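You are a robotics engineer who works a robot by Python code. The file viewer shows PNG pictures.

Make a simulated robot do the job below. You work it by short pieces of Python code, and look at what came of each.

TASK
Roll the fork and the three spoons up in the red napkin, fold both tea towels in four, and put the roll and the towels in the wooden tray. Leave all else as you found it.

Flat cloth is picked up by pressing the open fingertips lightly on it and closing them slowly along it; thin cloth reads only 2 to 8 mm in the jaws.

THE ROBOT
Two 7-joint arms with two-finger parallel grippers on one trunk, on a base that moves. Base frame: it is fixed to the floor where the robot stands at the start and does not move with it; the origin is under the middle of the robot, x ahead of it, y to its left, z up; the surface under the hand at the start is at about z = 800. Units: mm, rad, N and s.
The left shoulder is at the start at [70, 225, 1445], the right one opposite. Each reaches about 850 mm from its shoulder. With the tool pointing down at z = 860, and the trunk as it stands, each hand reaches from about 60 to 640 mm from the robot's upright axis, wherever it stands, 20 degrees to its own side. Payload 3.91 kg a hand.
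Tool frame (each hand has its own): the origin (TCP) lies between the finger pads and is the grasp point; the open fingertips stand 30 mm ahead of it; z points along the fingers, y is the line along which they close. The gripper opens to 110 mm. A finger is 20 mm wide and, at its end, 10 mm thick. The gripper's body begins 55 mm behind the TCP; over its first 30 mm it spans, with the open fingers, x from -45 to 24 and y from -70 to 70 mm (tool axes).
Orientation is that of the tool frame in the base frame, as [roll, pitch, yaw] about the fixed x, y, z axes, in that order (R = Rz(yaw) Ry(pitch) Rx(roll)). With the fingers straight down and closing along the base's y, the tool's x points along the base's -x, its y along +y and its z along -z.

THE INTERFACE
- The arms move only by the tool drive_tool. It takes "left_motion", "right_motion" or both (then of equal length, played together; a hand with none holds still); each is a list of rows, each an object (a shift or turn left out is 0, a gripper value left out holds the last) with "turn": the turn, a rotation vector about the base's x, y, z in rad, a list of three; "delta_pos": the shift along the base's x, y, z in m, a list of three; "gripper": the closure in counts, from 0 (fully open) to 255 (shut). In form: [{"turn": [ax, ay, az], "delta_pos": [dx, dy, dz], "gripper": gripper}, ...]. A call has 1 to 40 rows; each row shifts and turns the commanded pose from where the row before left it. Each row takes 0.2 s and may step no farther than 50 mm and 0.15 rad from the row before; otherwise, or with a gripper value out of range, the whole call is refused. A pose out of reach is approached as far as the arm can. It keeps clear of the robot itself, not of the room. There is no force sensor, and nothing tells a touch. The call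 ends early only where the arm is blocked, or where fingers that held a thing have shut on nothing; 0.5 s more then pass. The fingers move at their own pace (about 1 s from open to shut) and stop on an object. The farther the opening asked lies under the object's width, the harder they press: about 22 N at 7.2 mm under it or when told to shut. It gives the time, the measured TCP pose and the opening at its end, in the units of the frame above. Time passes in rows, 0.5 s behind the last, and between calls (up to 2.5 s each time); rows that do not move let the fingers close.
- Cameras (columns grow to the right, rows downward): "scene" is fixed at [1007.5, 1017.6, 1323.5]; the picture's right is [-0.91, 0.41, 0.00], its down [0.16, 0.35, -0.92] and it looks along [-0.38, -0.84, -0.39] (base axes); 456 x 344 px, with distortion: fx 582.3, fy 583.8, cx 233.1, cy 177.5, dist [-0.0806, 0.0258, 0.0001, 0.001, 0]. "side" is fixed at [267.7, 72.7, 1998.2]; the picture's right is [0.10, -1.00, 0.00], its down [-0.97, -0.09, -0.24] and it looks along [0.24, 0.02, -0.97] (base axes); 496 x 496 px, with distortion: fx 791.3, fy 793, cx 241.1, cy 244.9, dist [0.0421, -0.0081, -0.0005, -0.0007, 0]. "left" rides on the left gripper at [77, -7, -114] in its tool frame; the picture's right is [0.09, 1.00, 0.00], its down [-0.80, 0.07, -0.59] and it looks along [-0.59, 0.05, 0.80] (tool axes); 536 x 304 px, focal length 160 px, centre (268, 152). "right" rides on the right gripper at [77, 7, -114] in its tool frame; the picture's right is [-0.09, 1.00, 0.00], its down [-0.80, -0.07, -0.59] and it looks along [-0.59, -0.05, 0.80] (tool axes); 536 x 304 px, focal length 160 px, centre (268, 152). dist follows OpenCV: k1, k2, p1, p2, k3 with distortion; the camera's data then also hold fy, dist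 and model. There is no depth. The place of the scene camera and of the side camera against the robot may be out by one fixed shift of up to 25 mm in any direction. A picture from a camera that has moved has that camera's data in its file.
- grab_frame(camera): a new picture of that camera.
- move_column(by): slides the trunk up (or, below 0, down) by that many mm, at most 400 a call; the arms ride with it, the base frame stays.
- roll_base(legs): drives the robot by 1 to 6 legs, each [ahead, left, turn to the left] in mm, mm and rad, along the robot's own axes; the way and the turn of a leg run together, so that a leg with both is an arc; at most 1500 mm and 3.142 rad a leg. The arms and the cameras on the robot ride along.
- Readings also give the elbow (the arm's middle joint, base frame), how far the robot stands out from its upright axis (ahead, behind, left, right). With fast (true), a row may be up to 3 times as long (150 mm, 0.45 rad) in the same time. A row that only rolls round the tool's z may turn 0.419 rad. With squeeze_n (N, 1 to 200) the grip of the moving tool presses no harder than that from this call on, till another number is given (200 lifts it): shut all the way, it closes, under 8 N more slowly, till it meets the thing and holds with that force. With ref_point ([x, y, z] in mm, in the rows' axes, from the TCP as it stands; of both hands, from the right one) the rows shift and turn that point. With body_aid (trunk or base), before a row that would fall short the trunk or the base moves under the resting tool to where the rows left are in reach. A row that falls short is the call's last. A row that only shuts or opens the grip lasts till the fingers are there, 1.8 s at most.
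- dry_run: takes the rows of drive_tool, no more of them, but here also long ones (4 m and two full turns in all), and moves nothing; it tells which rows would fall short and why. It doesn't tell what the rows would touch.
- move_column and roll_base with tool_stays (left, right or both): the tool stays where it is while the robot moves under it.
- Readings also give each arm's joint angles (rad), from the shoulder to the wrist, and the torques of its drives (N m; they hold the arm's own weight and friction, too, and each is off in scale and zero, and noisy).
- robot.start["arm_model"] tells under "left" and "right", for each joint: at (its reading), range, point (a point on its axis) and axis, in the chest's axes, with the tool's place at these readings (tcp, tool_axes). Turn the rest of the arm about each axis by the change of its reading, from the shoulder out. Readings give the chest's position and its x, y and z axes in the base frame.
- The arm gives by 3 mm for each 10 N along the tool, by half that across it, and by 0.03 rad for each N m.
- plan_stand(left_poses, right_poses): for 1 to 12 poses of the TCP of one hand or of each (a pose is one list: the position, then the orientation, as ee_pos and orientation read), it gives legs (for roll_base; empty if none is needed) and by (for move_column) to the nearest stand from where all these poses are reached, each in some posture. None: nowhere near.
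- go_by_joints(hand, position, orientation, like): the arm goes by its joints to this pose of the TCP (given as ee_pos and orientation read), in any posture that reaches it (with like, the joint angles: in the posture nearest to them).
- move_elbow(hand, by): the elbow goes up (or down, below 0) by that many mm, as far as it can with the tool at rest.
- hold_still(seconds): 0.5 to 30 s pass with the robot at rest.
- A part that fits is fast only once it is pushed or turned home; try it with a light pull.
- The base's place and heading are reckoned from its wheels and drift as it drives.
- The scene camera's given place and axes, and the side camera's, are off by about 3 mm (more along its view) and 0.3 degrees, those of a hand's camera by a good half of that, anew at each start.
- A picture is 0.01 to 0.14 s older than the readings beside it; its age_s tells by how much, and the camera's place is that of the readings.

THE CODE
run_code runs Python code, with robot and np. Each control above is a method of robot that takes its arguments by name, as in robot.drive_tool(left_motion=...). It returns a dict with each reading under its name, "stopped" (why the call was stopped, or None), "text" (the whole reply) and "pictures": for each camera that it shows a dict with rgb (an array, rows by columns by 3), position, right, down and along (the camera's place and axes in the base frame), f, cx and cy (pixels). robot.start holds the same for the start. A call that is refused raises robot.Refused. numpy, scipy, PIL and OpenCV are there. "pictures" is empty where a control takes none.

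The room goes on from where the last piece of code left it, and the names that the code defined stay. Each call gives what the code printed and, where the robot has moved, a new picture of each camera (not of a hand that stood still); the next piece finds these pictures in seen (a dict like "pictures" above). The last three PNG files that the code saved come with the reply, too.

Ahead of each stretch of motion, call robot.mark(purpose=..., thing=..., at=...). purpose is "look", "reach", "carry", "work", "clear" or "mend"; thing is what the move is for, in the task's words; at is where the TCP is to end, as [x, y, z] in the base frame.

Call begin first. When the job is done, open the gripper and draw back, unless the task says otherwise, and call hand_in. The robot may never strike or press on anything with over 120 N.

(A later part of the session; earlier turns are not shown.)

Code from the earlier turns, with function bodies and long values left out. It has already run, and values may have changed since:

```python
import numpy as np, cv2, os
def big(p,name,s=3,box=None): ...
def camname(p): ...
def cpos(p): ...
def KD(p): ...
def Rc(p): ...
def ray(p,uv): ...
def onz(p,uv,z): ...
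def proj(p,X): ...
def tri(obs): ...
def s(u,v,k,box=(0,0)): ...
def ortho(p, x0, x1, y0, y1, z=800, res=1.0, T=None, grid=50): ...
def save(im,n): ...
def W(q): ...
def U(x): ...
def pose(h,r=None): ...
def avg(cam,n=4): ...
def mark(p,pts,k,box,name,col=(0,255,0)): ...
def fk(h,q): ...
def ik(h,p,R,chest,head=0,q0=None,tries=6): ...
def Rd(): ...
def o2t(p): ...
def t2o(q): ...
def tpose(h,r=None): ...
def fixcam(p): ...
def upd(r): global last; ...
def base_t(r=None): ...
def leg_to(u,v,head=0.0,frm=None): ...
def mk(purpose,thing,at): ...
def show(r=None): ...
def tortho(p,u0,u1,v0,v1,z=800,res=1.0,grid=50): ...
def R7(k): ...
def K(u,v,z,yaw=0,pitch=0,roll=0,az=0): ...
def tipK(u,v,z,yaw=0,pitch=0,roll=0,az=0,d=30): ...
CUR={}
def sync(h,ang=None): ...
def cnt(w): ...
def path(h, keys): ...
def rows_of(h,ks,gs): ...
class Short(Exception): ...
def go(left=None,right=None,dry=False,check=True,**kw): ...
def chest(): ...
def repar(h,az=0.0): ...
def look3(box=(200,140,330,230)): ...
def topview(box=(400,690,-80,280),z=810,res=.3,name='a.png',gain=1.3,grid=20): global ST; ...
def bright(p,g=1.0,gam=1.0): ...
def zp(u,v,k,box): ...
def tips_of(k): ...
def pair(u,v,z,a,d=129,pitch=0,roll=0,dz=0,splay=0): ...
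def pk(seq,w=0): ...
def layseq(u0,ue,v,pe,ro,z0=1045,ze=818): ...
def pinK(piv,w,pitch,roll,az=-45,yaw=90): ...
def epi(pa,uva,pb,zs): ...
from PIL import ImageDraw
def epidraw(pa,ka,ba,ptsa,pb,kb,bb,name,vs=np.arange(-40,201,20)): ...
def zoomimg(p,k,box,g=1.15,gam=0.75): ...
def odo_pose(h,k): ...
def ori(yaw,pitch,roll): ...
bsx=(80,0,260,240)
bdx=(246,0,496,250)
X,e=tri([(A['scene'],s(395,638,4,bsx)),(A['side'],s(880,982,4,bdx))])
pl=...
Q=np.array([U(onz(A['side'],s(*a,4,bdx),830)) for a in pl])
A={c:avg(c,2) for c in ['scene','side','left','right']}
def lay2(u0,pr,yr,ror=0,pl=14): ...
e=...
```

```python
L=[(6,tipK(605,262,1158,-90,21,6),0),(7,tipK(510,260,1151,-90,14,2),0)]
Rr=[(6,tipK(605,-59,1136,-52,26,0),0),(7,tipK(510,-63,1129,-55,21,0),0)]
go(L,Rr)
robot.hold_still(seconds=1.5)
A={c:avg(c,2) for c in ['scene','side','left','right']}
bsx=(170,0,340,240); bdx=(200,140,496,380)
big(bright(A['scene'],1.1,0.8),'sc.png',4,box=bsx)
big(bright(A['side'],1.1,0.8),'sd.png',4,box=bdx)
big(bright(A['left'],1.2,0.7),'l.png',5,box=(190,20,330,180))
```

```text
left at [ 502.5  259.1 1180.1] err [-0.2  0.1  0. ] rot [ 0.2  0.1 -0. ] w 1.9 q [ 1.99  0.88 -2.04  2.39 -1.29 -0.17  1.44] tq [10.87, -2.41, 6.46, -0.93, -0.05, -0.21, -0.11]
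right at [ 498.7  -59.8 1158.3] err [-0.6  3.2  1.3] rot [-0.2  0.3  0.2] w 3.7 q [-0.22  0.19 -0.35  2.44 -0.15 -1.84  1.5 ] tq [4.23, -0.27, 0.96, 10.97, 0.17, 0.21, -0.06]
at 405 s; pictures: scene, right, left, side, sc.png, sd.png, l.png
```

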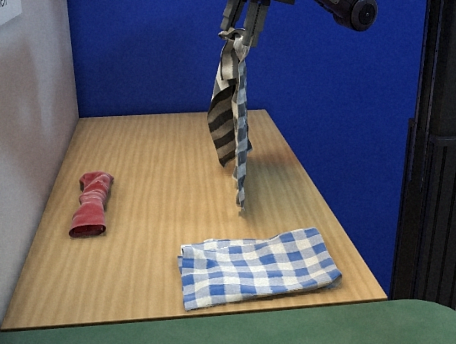

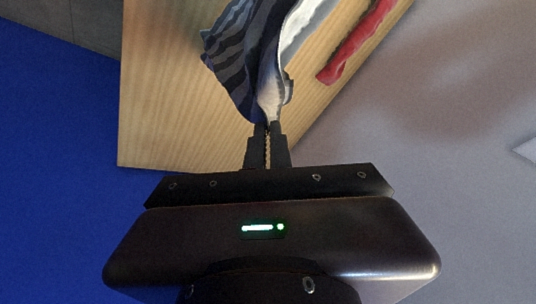

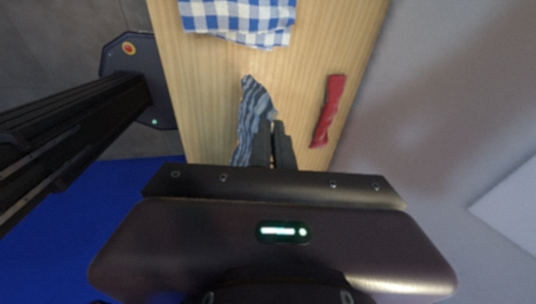

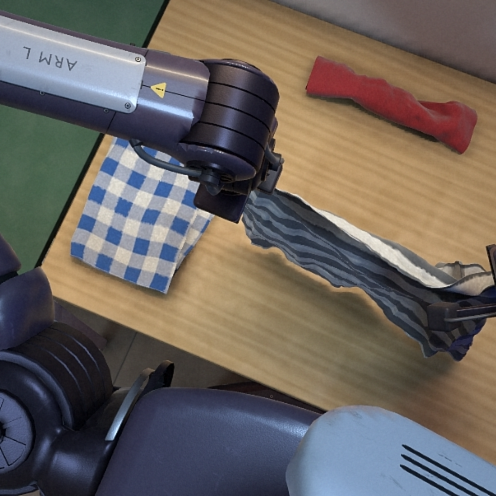

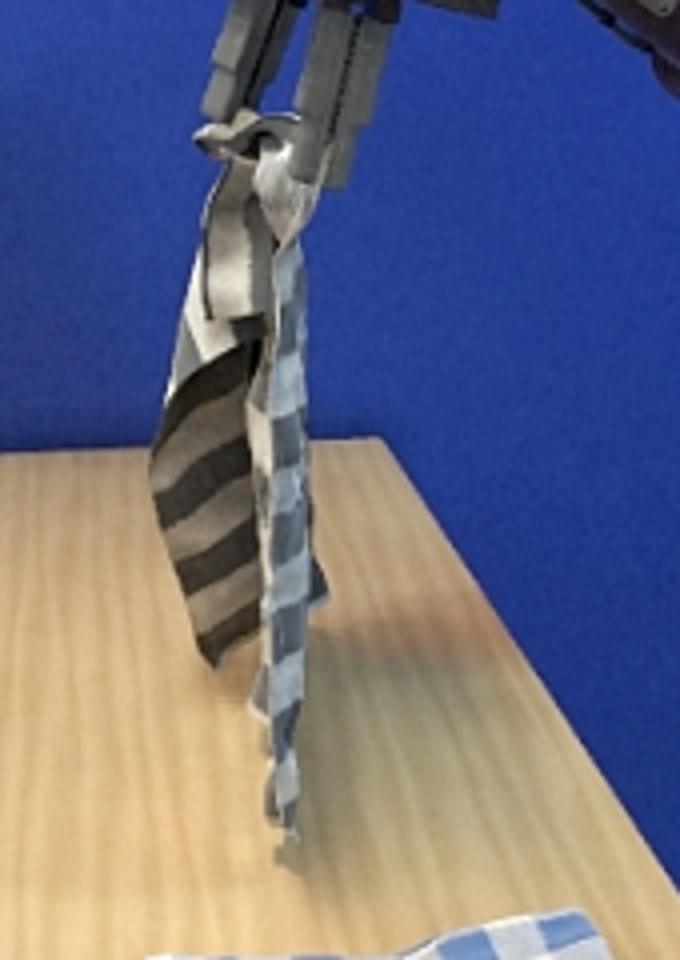

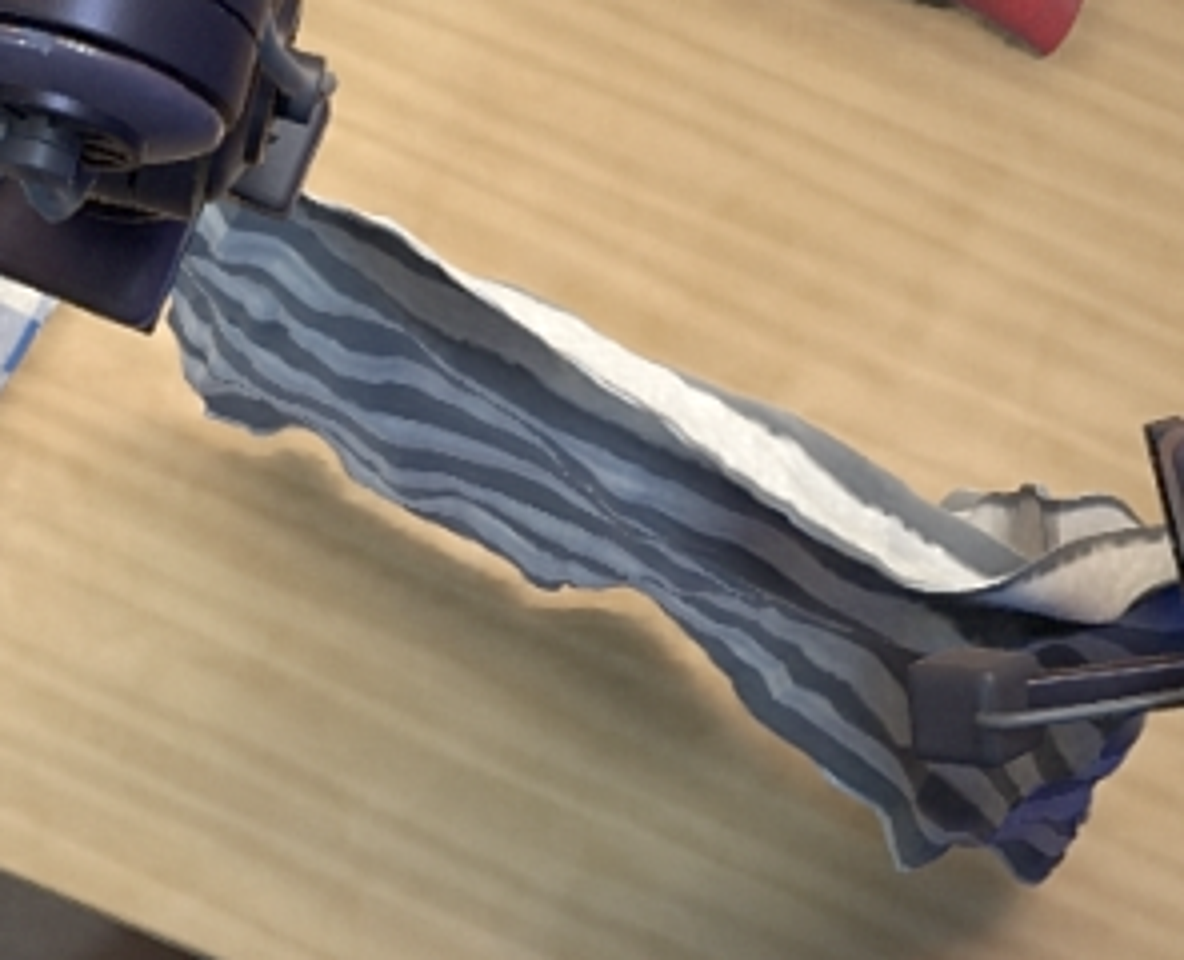

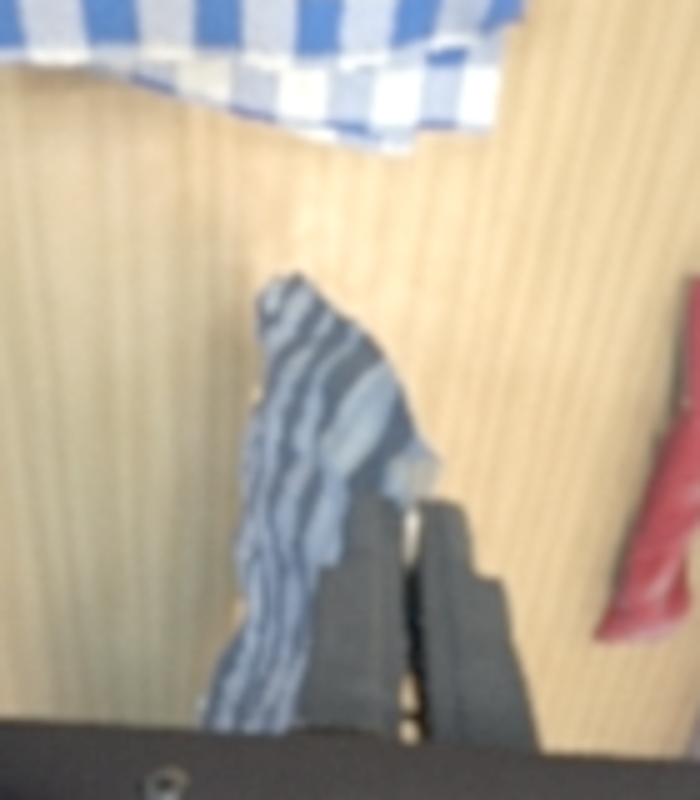

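```python
X,e=tri([(A['scene'],s(208,318,4,bsx)),(A['side'],s(945,500,4,bdx))]); print('A',U(X).round(0),np.round(e,1).tolist(), np.linalg.norm(U(X)-tips_of(CUR['right'])))
for vv in (-40,0,40):
    c=U(np.array(A['scene']['position'],float)); d=U(onz(A['scene'],s(215,668,4,bsx),900))-c; print('C',(c+d*(vv-c[1])/d[1]).round(0))
big(bright(avg('scene',6),1.2,0.7),'sc.png',8,box=(195,15,275,185))
def hang(uL,vL,zL,pL,roL):
    L=[(6,tipK((510+uL)/2,250,1240,-90,(14+pL)/2,roL/2),0),(8,tipK(uL,vL,zL,-90,pL,roL),0)]
    Rr=[(6,tipK((510+uL)/2,-15,1085,-50,22,8),0),(8,tipK(uL,vL-110,zL-285,-30,22,25),0)]
    return L,Rr
for a in [(640,200,1370,45,15),(640,200,1370,35,25),(660,200,1370,50,10),(640,200,1370,25,30)]:
    L,Rr=hang(*a); print(a,[np.linalg.norm(tips_of(x[1])-tips_of(y[1])).round(0) for x,y in zip(L,Rr)],end=' ')
    try: go(L,Rr,dry=True)
    except Exception as e: print(e)
```

```text
A [ 527.    2. 1028.] [[-0.4, -0.2], [-0.4, 0.6]] 121.08873680890399
C [519. -40. 803.]
C [523.   0. 819.]
C [528.  40. 835.]
(640, 200, 1370, 45, 15) [np.float64(307.0), np.float64(305.0)] 14 right hand would fall short: row 10, 11, 12, 13, 14 (row 10: the arm would meet the robot's body; short by 9.0 mm and 0.035 rad; another posture of the arm reaches the last pose; with body_aid the robot looks for a place from which the rows are in reach)
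(640, 200, 1370, 35, 25) [np.float64(307.0), np.float64(305.0)] 14 right hand would fall short: row 10, 11, 12, 13, 14 (row 10: the arm would meet the robot's body; short by 9.0 mm and 0.035 rad; another posture of the arm reaches the last pose; with body_aid the robot looks for a place from which the rows are in reach)
(660, 200, 1370, 50, 10) [np.float64(307.0), np.float64(305.0)] 14 right hand would fall short: row 10, 11, 12, 13, 14 (row 10: the arm would meet the robot's body; short by 17.0 mm and 0.052 rad; another posture of the arm reaches the last pose; with body_aid the robot looks for a place from which the rows are in reach)
(640, 200, 1370, 25, 30) [np.float64(307.0), np.float64(305.0)] 14 right hand would fall short: row 10, 11, 12, 13, 14 (row 10: the arm would meet the robot's body; short by 9.0 mm and 0.035 rad; another posture of the arm reaches the last pose; with body_aid the robot looks for a place from which the rows are in reach)
at 405 s; pictures: scene, side, sc.png
```

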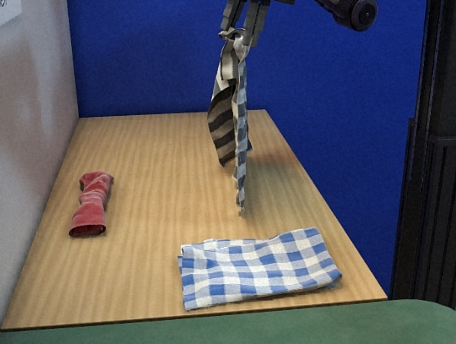

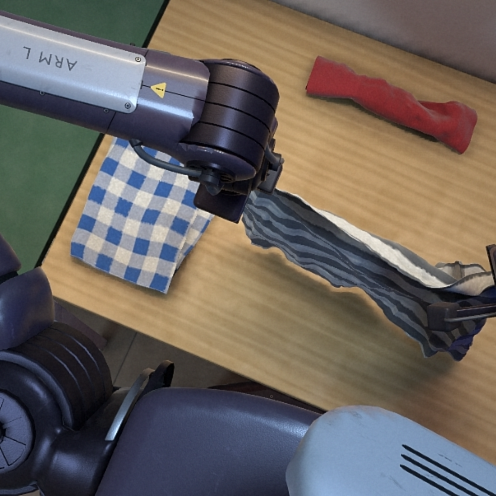

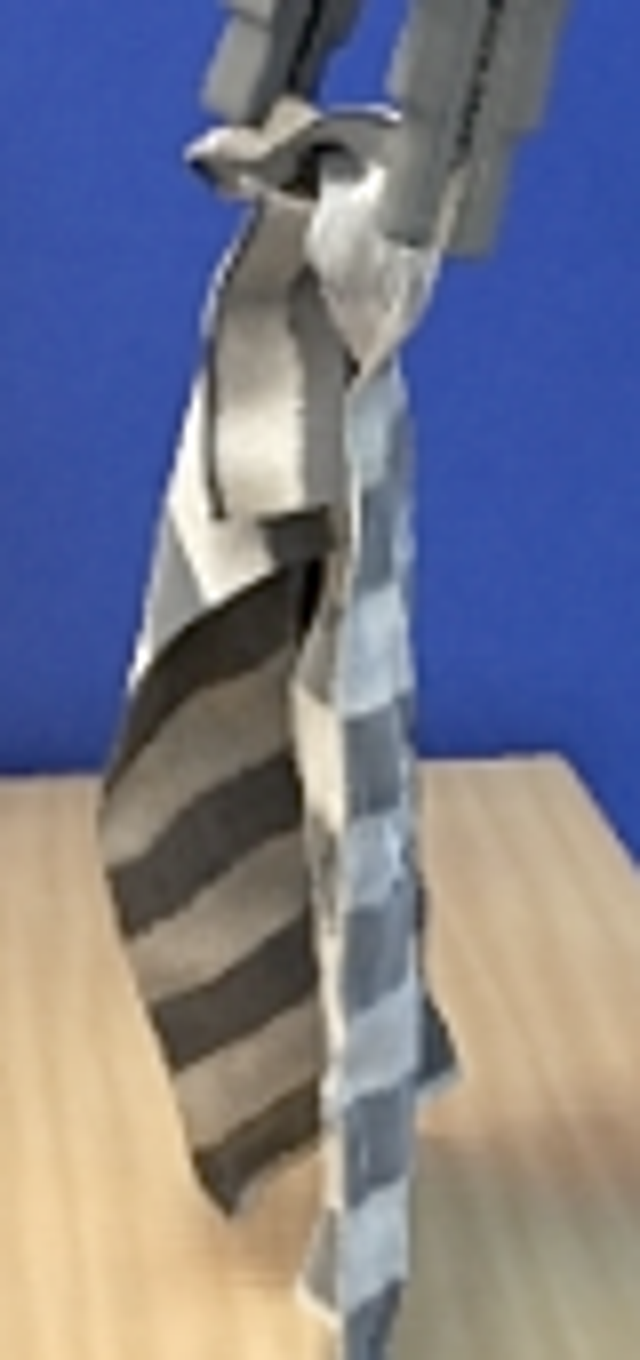

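```python
L=[(6,tipK(575,245,1245,-90,25,12),0),(8,tipK(640,195,1370,-90,35,25),0),(4,None,0),(9,None,0)]
Rr=[(6,tipK(570,-35,1110,-50,24,0),0),(8,tipK(635,25,1115,-35,30,5),0),(4,None,40),(9,tipK(610,-70,1060,20,20,35),44)]
print([np.linalg.norm(tips_of(x[1])-tips_of(y[1])).round(0) for x,y in zip(L[:2],Rr[:2])])
mk('mend','grey tea towel',(623,185,1392))
go(L,Rr)
robot.hold_still(seconds=5.0)
A={c:avg(c,2) for c in ['scene','side','left','right']}
big(bright(A['scene'],1.15,0.75),'sc.png',4,box=(90,0,290,230))
big(bright(A['side'],1.15,0.75),'sd.png',4,box=(246,0,496,280))
big(bright(A['right'],1.2,0.7),'r.png',2)
```

```text
[np.float64(311.0), np.float64(307.0)]
Traceback (most recent call last):
  File "code152", line 5, in <module>
    go(L,Rr)
    ~~^^^^^^
  File "code18", line 19, in go
    if 'every row' not in tx: raise Short(tx)
                              ^^^^^^^^^^^^^^^
Short: right hand would fall short: row 22, 23, 24, 25, 26, 27 (row 22: the arm would meet the robot's body; short by 8.0 mm and 0.052 rad; another posture of the arm reaches the last pose; with body_aid the robot looks for a place from which the rows are in reach)
at 405 s; pictures: scene, side
```

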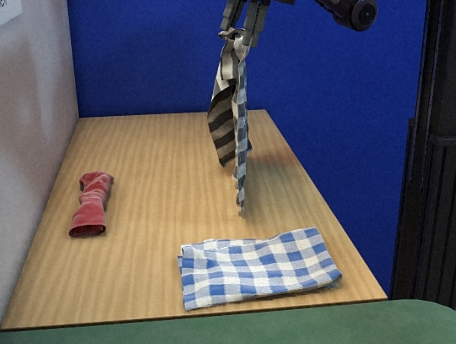

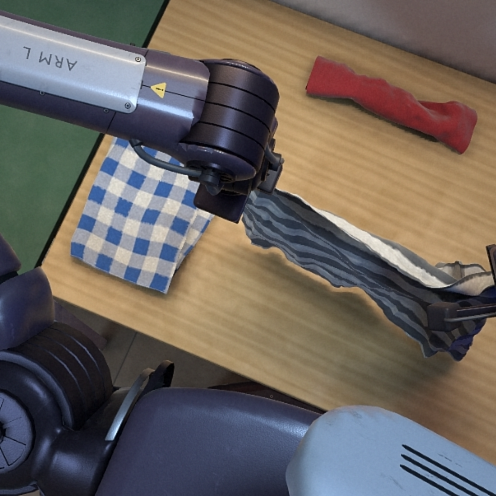

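```python
ok=None
for mid,end in [((620,-60,1050,20,38,10),(600,-70,990,85,15,50)),((620,-70,1040,20,45,0),(600,-70,990,85,20,45)),((640,-90,1030,25,40,0),(610,-80,990,85,25,35)),((640,-90,1030,25,40,-10),(620,-90,990,80,35,10))]:
    L=[(6,tipK(575,245,1245,-90,25,12),0),(8,tipK(640,195,1370,-90,35,25),0),(4,None,0),(8,None,0),(9,None,0)]
    Rr=[(6,tipK(570,-35,1110,-50,24,0),0),(8,tipK(635,25,1115,-35,32,3),0),(4,None,40),(8,tipK(*mid),44),(9,tipK(*end),44)]
    try:
        import io,contextlib
        f=io.StringIO()
        with contextlib.redirect_stdout(f): go(L,Rr,dry=True)
        print(mid,end,f.getvalue())
        if 'every row' in f.getvalue(): ok=(L,Rr); break
    except Exception as e: print(e)
if ok:
    go(*ok)
    robot.hold_still(seconds=5.0)
    A={c:avg(c,2) for c in ['scene','side','left','right']}
    big(bright(A['scene'],1.15,0.75),'sc.png',4,box=(90,0,290,230))
    big(bright(A['side'],1.15,0.75),'sd.png',4,box=(246,0,496,280))
    big(bright(A['right'],1.2,0.7),'r.png',2)
```

```text
(620, -60, 1050, 20, 38, 10) (600, -70, 990, 85, 15, 50) stretched 1.04 rows 40
40 every row is in reach

stretched 1.04 rows 40
left at [ 622.7  185.4 1391.9] err [-0.1  0.8 -0.4] rot [ 0.4  0.2 -0.1] w 1.9 q [ 2.63  0.19 -2.14  2.   -1.33  0.22  1.41] tq [11.9, 2.88, 3.87, -5.81, -0.65, -0.63, -0.11]
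right at [ 592.   -89.7 1009.2] err [-0.3  2.5  0.6] rot [ 0.1 -0.1 -0.2] w 43.7 q [ 0.18  0.84 -0.52  1.62 -0.9   0.08  0.28] tq [9.64, 5.26, 7.78, 8.42, 0.85, 0.68, -0.04]
at 420 s; pictures: scene, right, left, side, sc.png, sd.png, r.png
```

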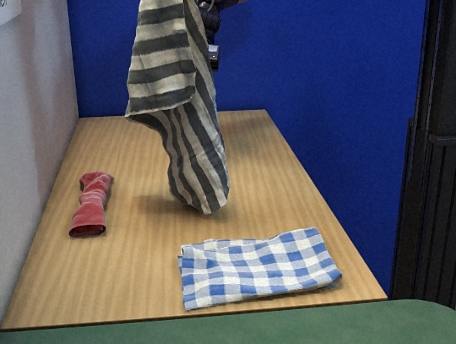

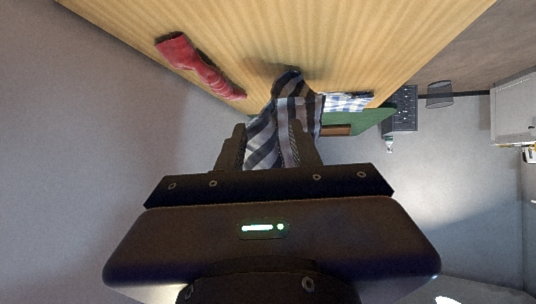

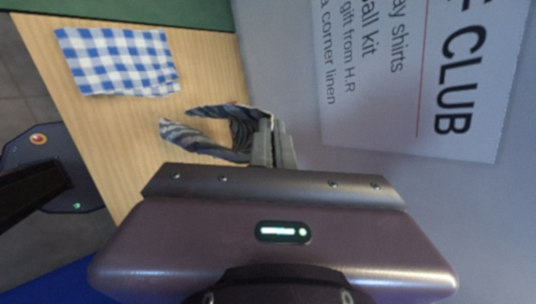

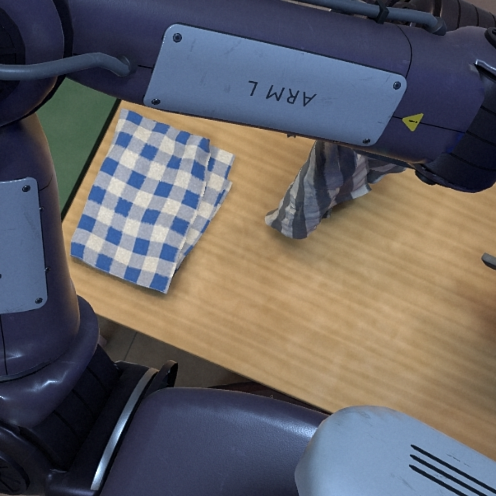

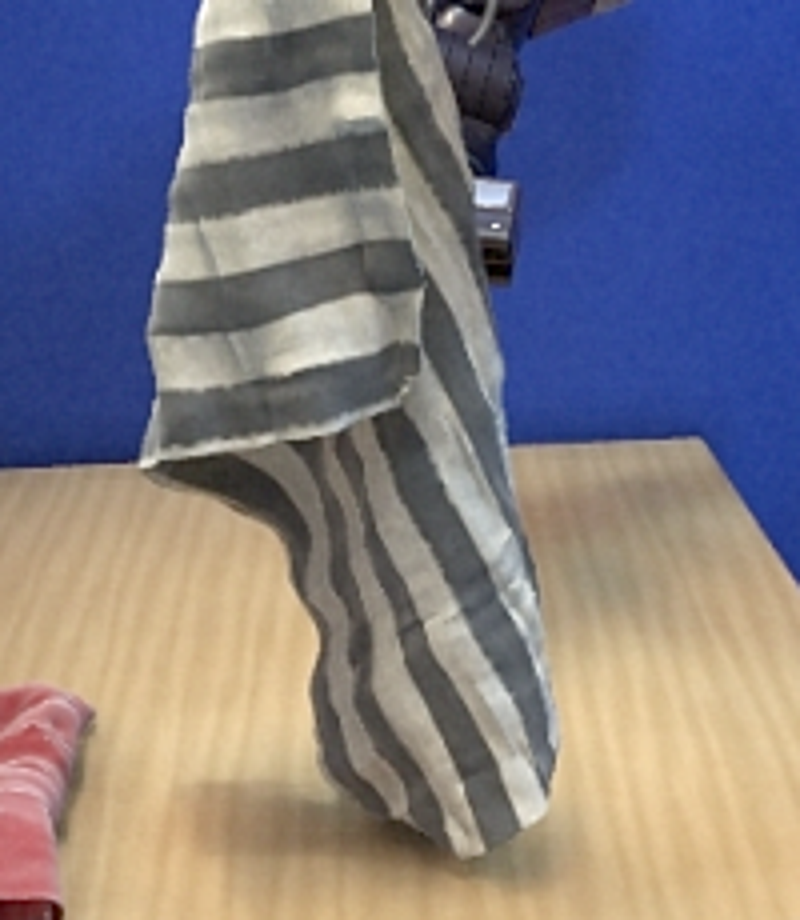

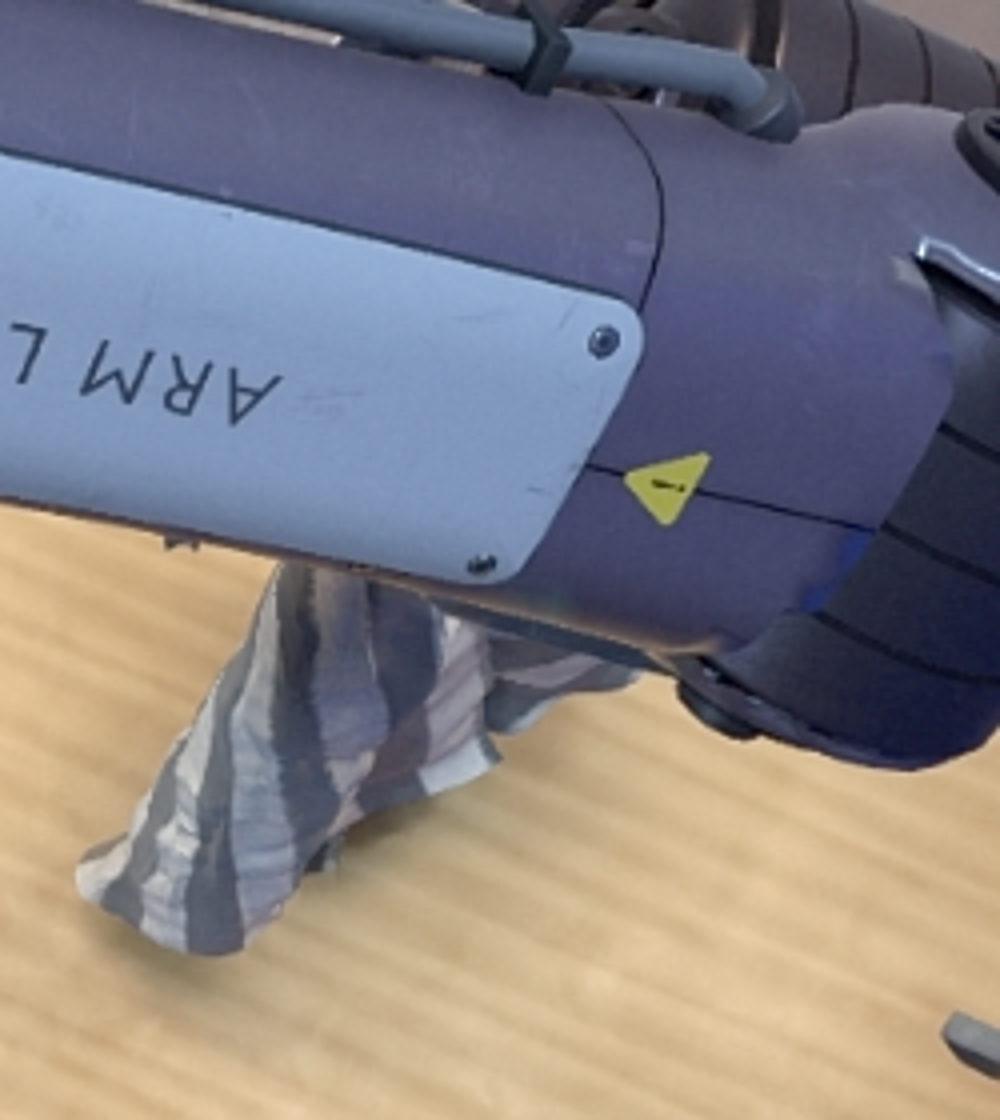

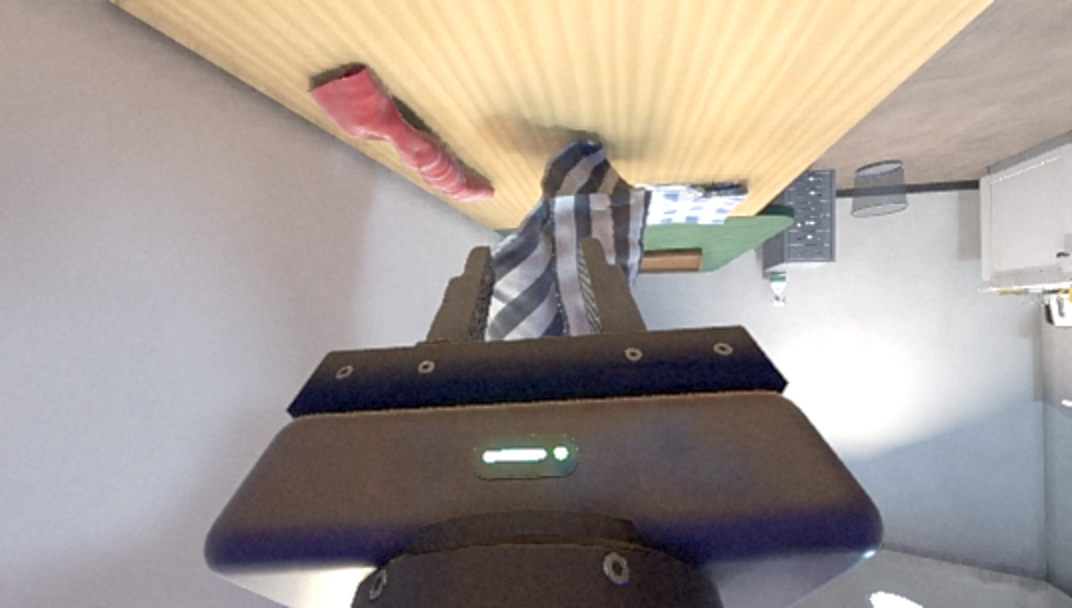

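```python
A={c:avg(c,5) for c in ['scene','side','right']}; A['right']=fixcam(A['right'])
br=(230,55,340,175); bt=(255,130,415,250)
big(bright(A['right'],1.15,0.75),'r.png',8,box=br)
big(bright(A['side'],1.15,0.75),'sd.png',7,box=bt)
X,e=tri([(A['right'],s(552,197,2)),(A['side'],s(500,760,4,(246,0)))]); print(U(X).round(0),np.round(e,1).tolist())
```

```text
[641. 106. 892.] [[0.7, -0.3], [0.5, -0.9]]
at 420 s; pictures: r.png, sd.png
```

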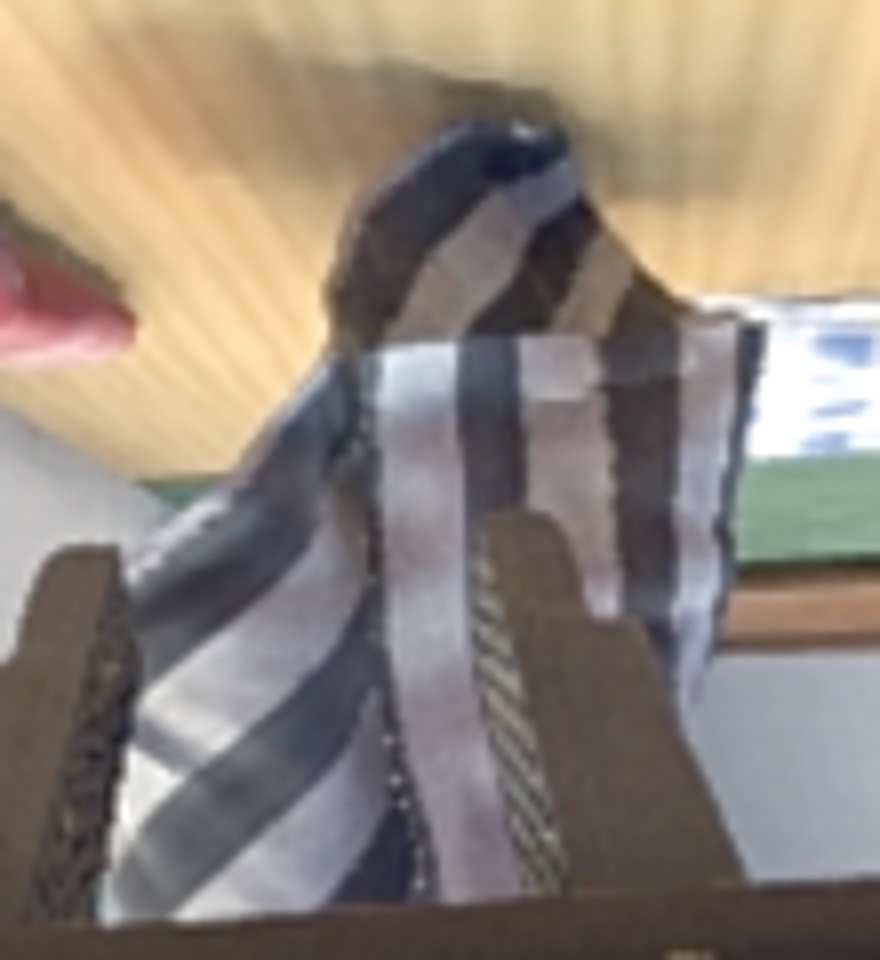

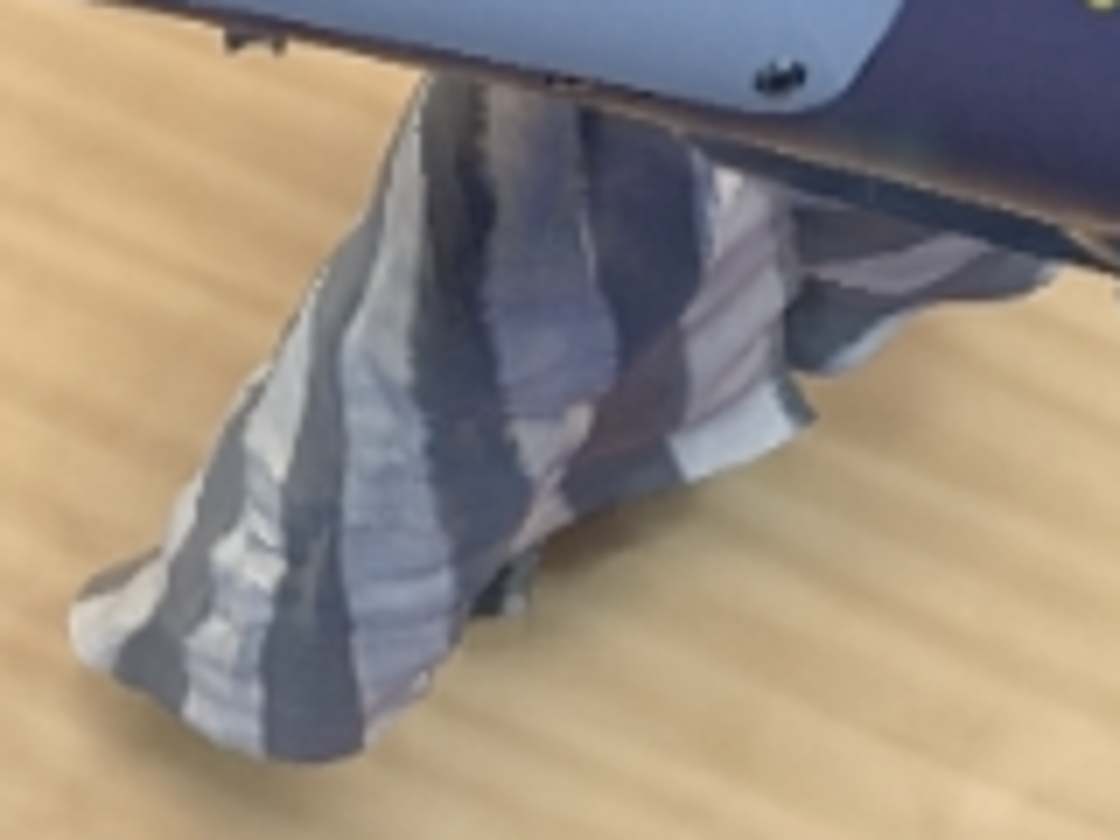

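```python
for n,a,b in [('A',(362,352),(816,420)),('b1',(385,347),(797,432)),('b2',(458,342),(688,480)),('b3',(520,337),(577,520)),('b4',(598,337),(515,553)),('b5',(678,325),(440,660)),('b6',(738,322),(365,745)),('crease edge',(365,440),(785,375)),('up',(385,700),(785,250))]:
    X,e=tri([(A['right'],s(*a,8,br)),(A['side'],s(*b,7,bt))]); print(n,U(X).round(0),np.round(e,1).tolist())
```

```text
A [642. 105. 892.] [[1.0, -0.4], [0.8, -1.4]]
b1 [638. 108. 891.] [[0.6, -0.2], [0.5, -0.7]]
b2 [621. 125. 884.] [[0.6, -0.2], [0.4, -0.8]]
b3 [607. 144. 877.] [[0.6, -0.3], [0.5, -0.9]]
b4 [590. 153. 877.] [[-1.3, 0.5], [-0.7, 2.1]]
b5 [566. 160. 872.] [[-0.4, 0.2], [-0.2, 0.7]]
b6 [547. 168. 869.] [[0.8, -0.3], [0.4, -1.2]]
crease edge [642. 115. 913.] [[1.4, -0.5], [1.2, -2.0]]
up [639. 125. 984.] [[0.9, -0.3], [0.9, -1.3]]
at 420 s; pictures: none, as the robot has not moved
```

```python
L=[(12,tipK(640,180,1385,-90,35,25,-44),0)]
Rr=[(12,tipK(578,20,955,90,0,70,0),44)]
mk('reach','grey tea towel corner',(578,110,925))
go(L,Rr)
robot.hold_still(seconds=5.0)
A={c:avg(c,3) for c in ['scene','side','right']}; A['right']=fixcam(A['right'])
br=(200,50,340,180); bt=(270,110,470,300)
big(bright(A['right'],1.15,0.75),'r.png',7,box=br)
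big(bright(A['side'],1.15,0.75),'sd.png',5,box=bt)
```

```text
left at [ 620.7  185.8 1407.1] err [ 0.3  1.3 -0.2] rot [ 0.3 -0.1  0.2] w 1.9 q [ 2.61  0.73 -2.08  2.22 -1.05  0.03  0.58] tq [10.36, -2.63, 6.61, -6.06, 0.42, -0.65, -0.11]
right at [577.6  -5.9 965.2] err [-0.4  2.3 -0.1] rot [-0.3  0.  -0.2] w 43.7 q [ 0.45  0.55 -0.79  1.07 -1.1   0.49 -0.06] tq [12.58, 3.08, 6.16, 7.4, -0.11, 1.02, -0.15]
at 428 s; pictures: scene, right, left, side, r.png, sd.png
```

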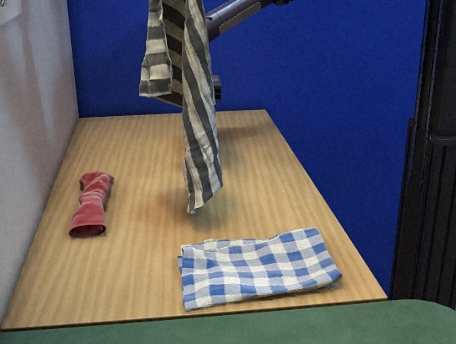

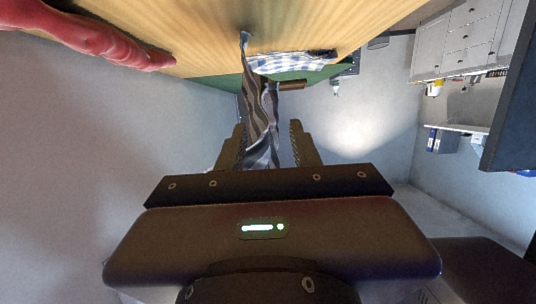

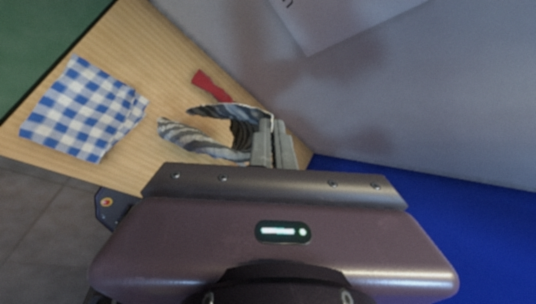

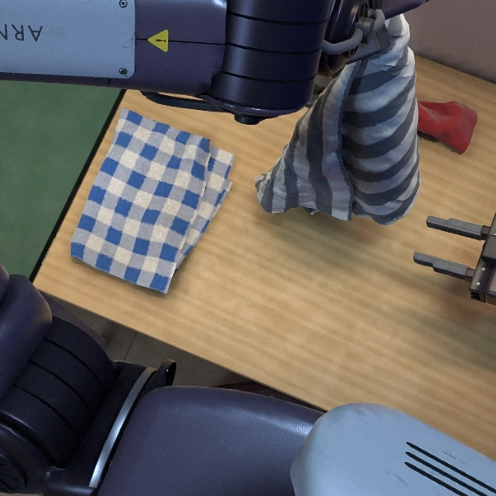

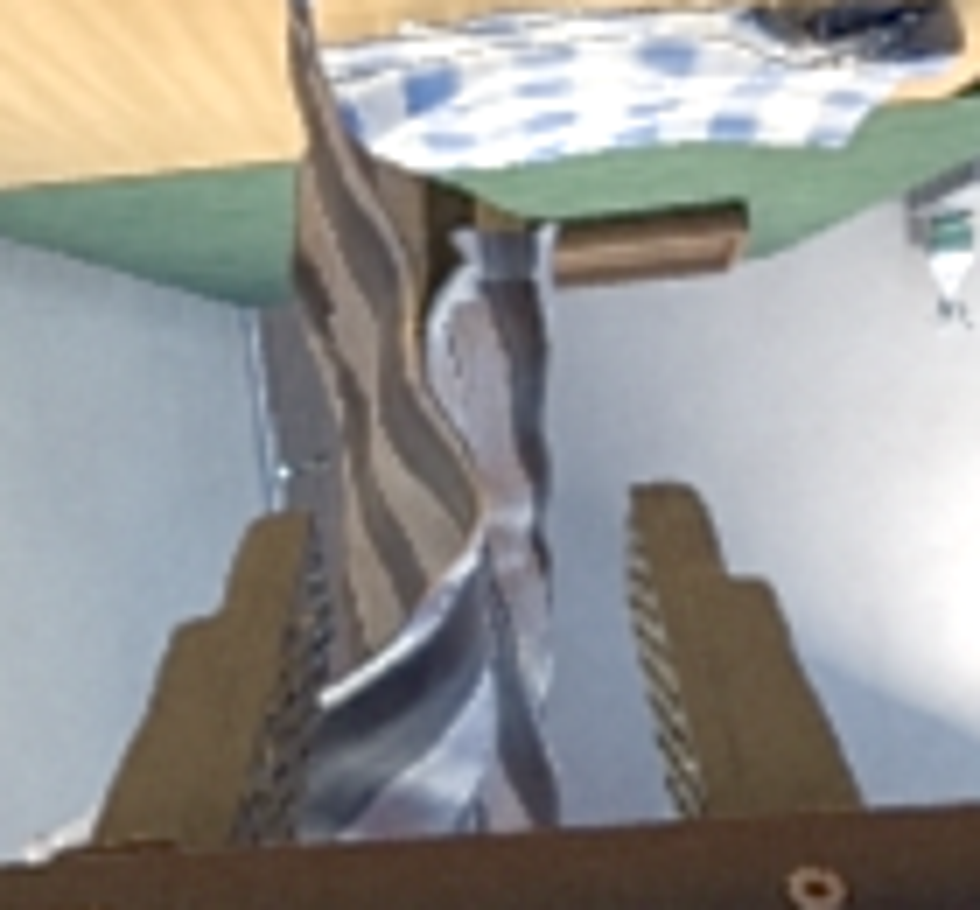

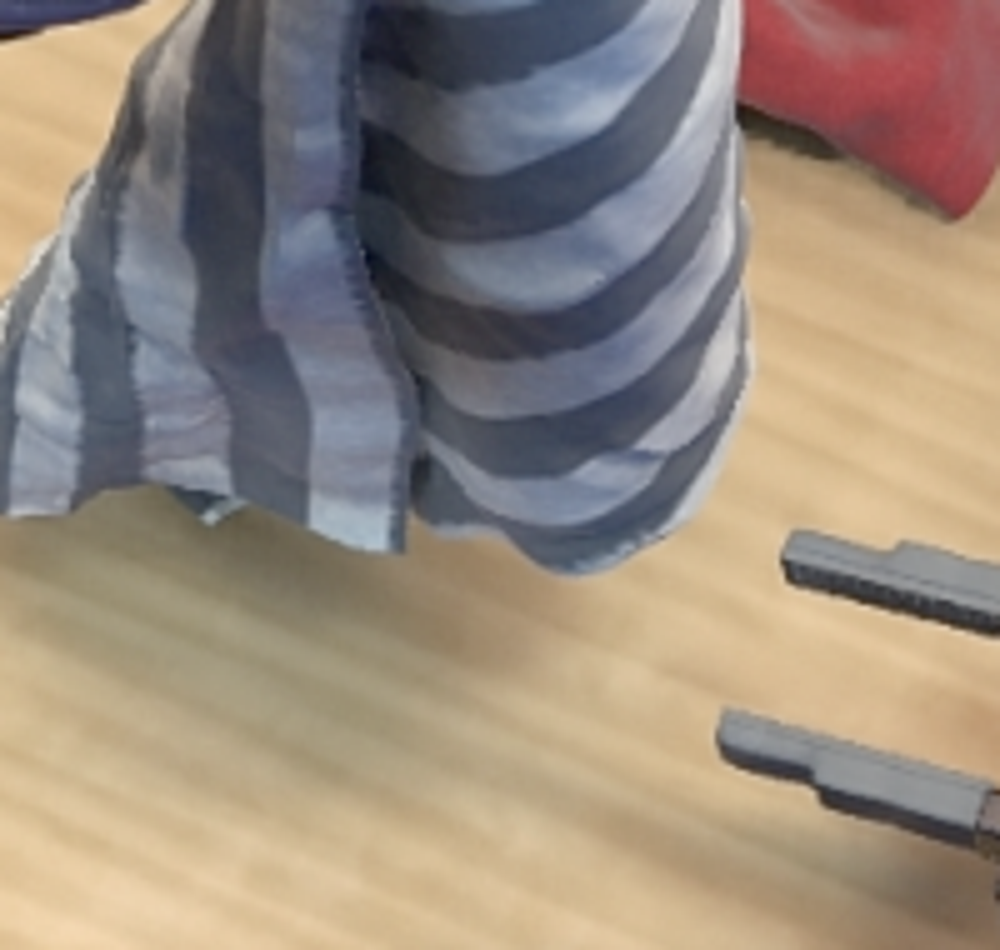

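```python
for n,a,b in [('A',(555,225),(402,550)),('A alt',(462,235),(402,550)),('b2',(530,232),(308,527)),('edge30',(545,330),(405,470)),('edge60',(545,450),(412,395)),('lobe',(485,525),(575,575)),('lobe2',(325,697),(745,370)),('lobe in',(410,370),(440,530))]:
    X,e=tri([(A['right'],s(*a,7,br)),(A['side'],s(*b,5,bt))]); print(n,U(X).round(0),np.round(e,1).tolist())
def epi2(pa,ka,ba,ptsa,pb,kb,bb,name,zs):
    im=zoomimg(pb,kb,bb); d=ImageDraw.Draw(im); cols=['red','lime','cyan','yellow','magenta','orange','white']
    for i,(n,a) in enumerate(ptsa.items()):
        for z in zs:
            X=onz(pa,s(*a,ka,ba),z); px=(np.array(proj(pb,X)).ravel()+0.5-np.array(bb[:2]))*kb
            d.ellipse([px[0]-2,px[1]-2,px[0]+2,px[1]+2],fill=cols[i%7]); d.text((px[0]+3,px[1]-11),f'{z}',fill=cols[i%7])
        print(n,cols[i%7],[U(onz(pa,s(*a,ka,ba),z)).round(0).tolist() for z in (zs[0],zs[-1])])
    im.save(name)
epi2(A['side'],5,bt,{'A':(402,550),'b2':(308,527),'lobe':(575,575),'in':(440,530),'edge':(412,395)},A['right'],7,br,'e.png',list(range(880,1021,20)))
```

```text
A [571. 118. 902.] [[-6.6, 3.0], [-2.2, 7.0]]
A alt [582. 118. 900.] [[-0.6, 0.3], [-0.2, 0.7]]
b2 [572. 145. 899.] [[-3.8, 1.7], [-1.5, 4.5]]
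edge30 [580. 126. 925.] [[-9.6, 4.4], [-3.9, 11.1]]
edge60 [586. 133. 953.] [[-11.7, 5.4], [-5.8, 14.5]]
lobe [578.  73. 955.] [[1.0, -0.4], [0.5, -0.9]]
lobe2 [623.  57. 989.] [[-8.8, 5.0], [-6.2, 7.9]]
lobe in [590. 111. 925.] [[2.9, -1.3], [1.5, -3.0]]
A red [[589.0, 118.0, 880.0], [545.0, 121.0, 1020.0]]
b2 lime [[585.0, 146.0, 880.0], [542.0, 146.0, 1020.0]]
lobe cyan [[601.0, 68.0, 880.0], [555.0, 78.0, 1020.0]]
in yellow [[599.0, 110.0, 880.0], [554.0, 114.0, 1020.0]]
edge magenta [[635.0, 132.0, 880.0], [585.0, 133.0, 1020.0]]
at 428 s; pictures: e.png
```

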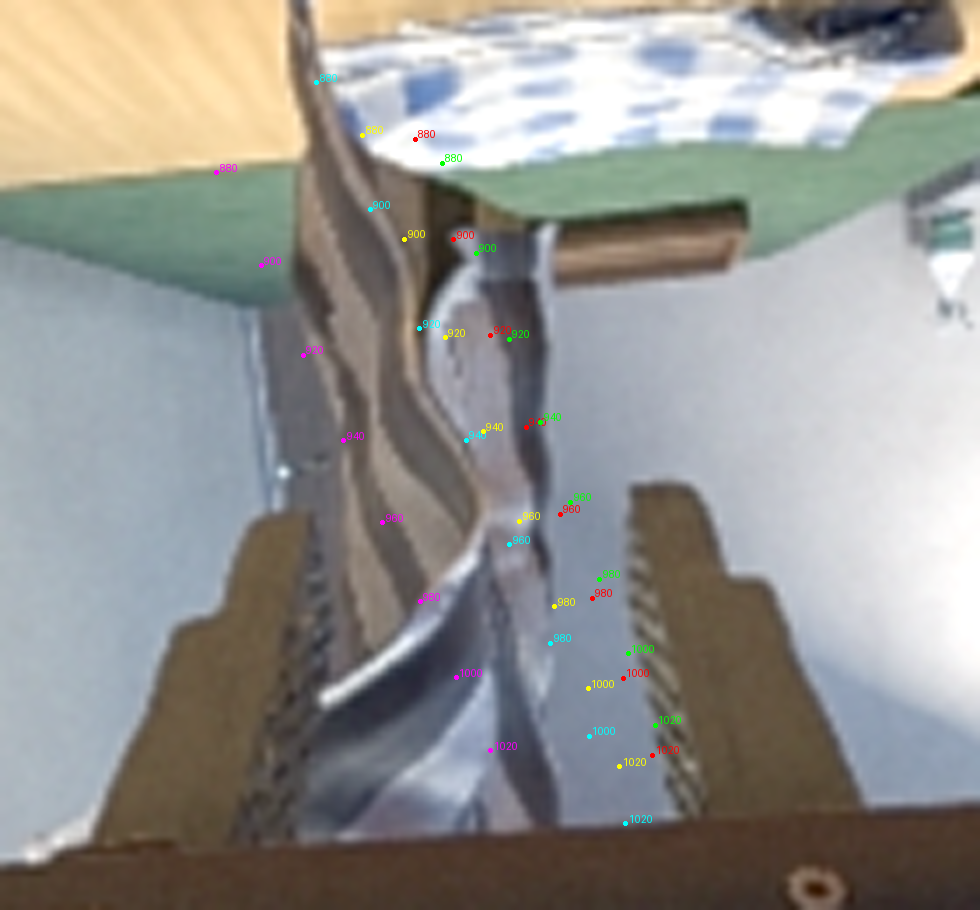

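```python
L=[(7,tipK(640,180,1430,-90,35,25,-44),0),(8,None,0)]
Rr=[(7,tipK(578,80,935,90,0,80,8),30),(8,tipK(565,143,924,90,0,82,11),30)]
go(L,Rr)
robot.hold_still(seconds=2.0)
A={c:avg(c,3) for c in ['scene','side','right']}; A['right']=fixcam(A['right'])
br=(200,50,340,180); bt=(280,130,440,280)
big(bright(A['right'],1.15,0.75),'r.png',7,box=br)
big(bright(A['side'],1.15,0.75),'sd.png',6,box=bt)
```

```text
left at [ 620.3  185.6 1452. ] err [-0.1  1.2 -0.3] rot [ 0.2 -0.1  0.3] w 1.9 q [ 2.62  0.73 -1.97  2.14 -1.15  0.14  0.54] tq [10.64, -2.55, 6.47, -5.88, 0.44, -0.68, -0.08]
right at [571.3 115.6 928. ] err [ 0.7  1.8 -0.2] rot [-0.2  0.2 -0. ] w 30.7 q [ 0.77  0.05 -1.57  0.34 -0.76  1.22  0.04] tq [14.43, -1.78, 3.55, 3.58, 0.05, 0.99, -0.18]
at 434 s; pictures: scene, right, left, side, r.png, sd.png
```

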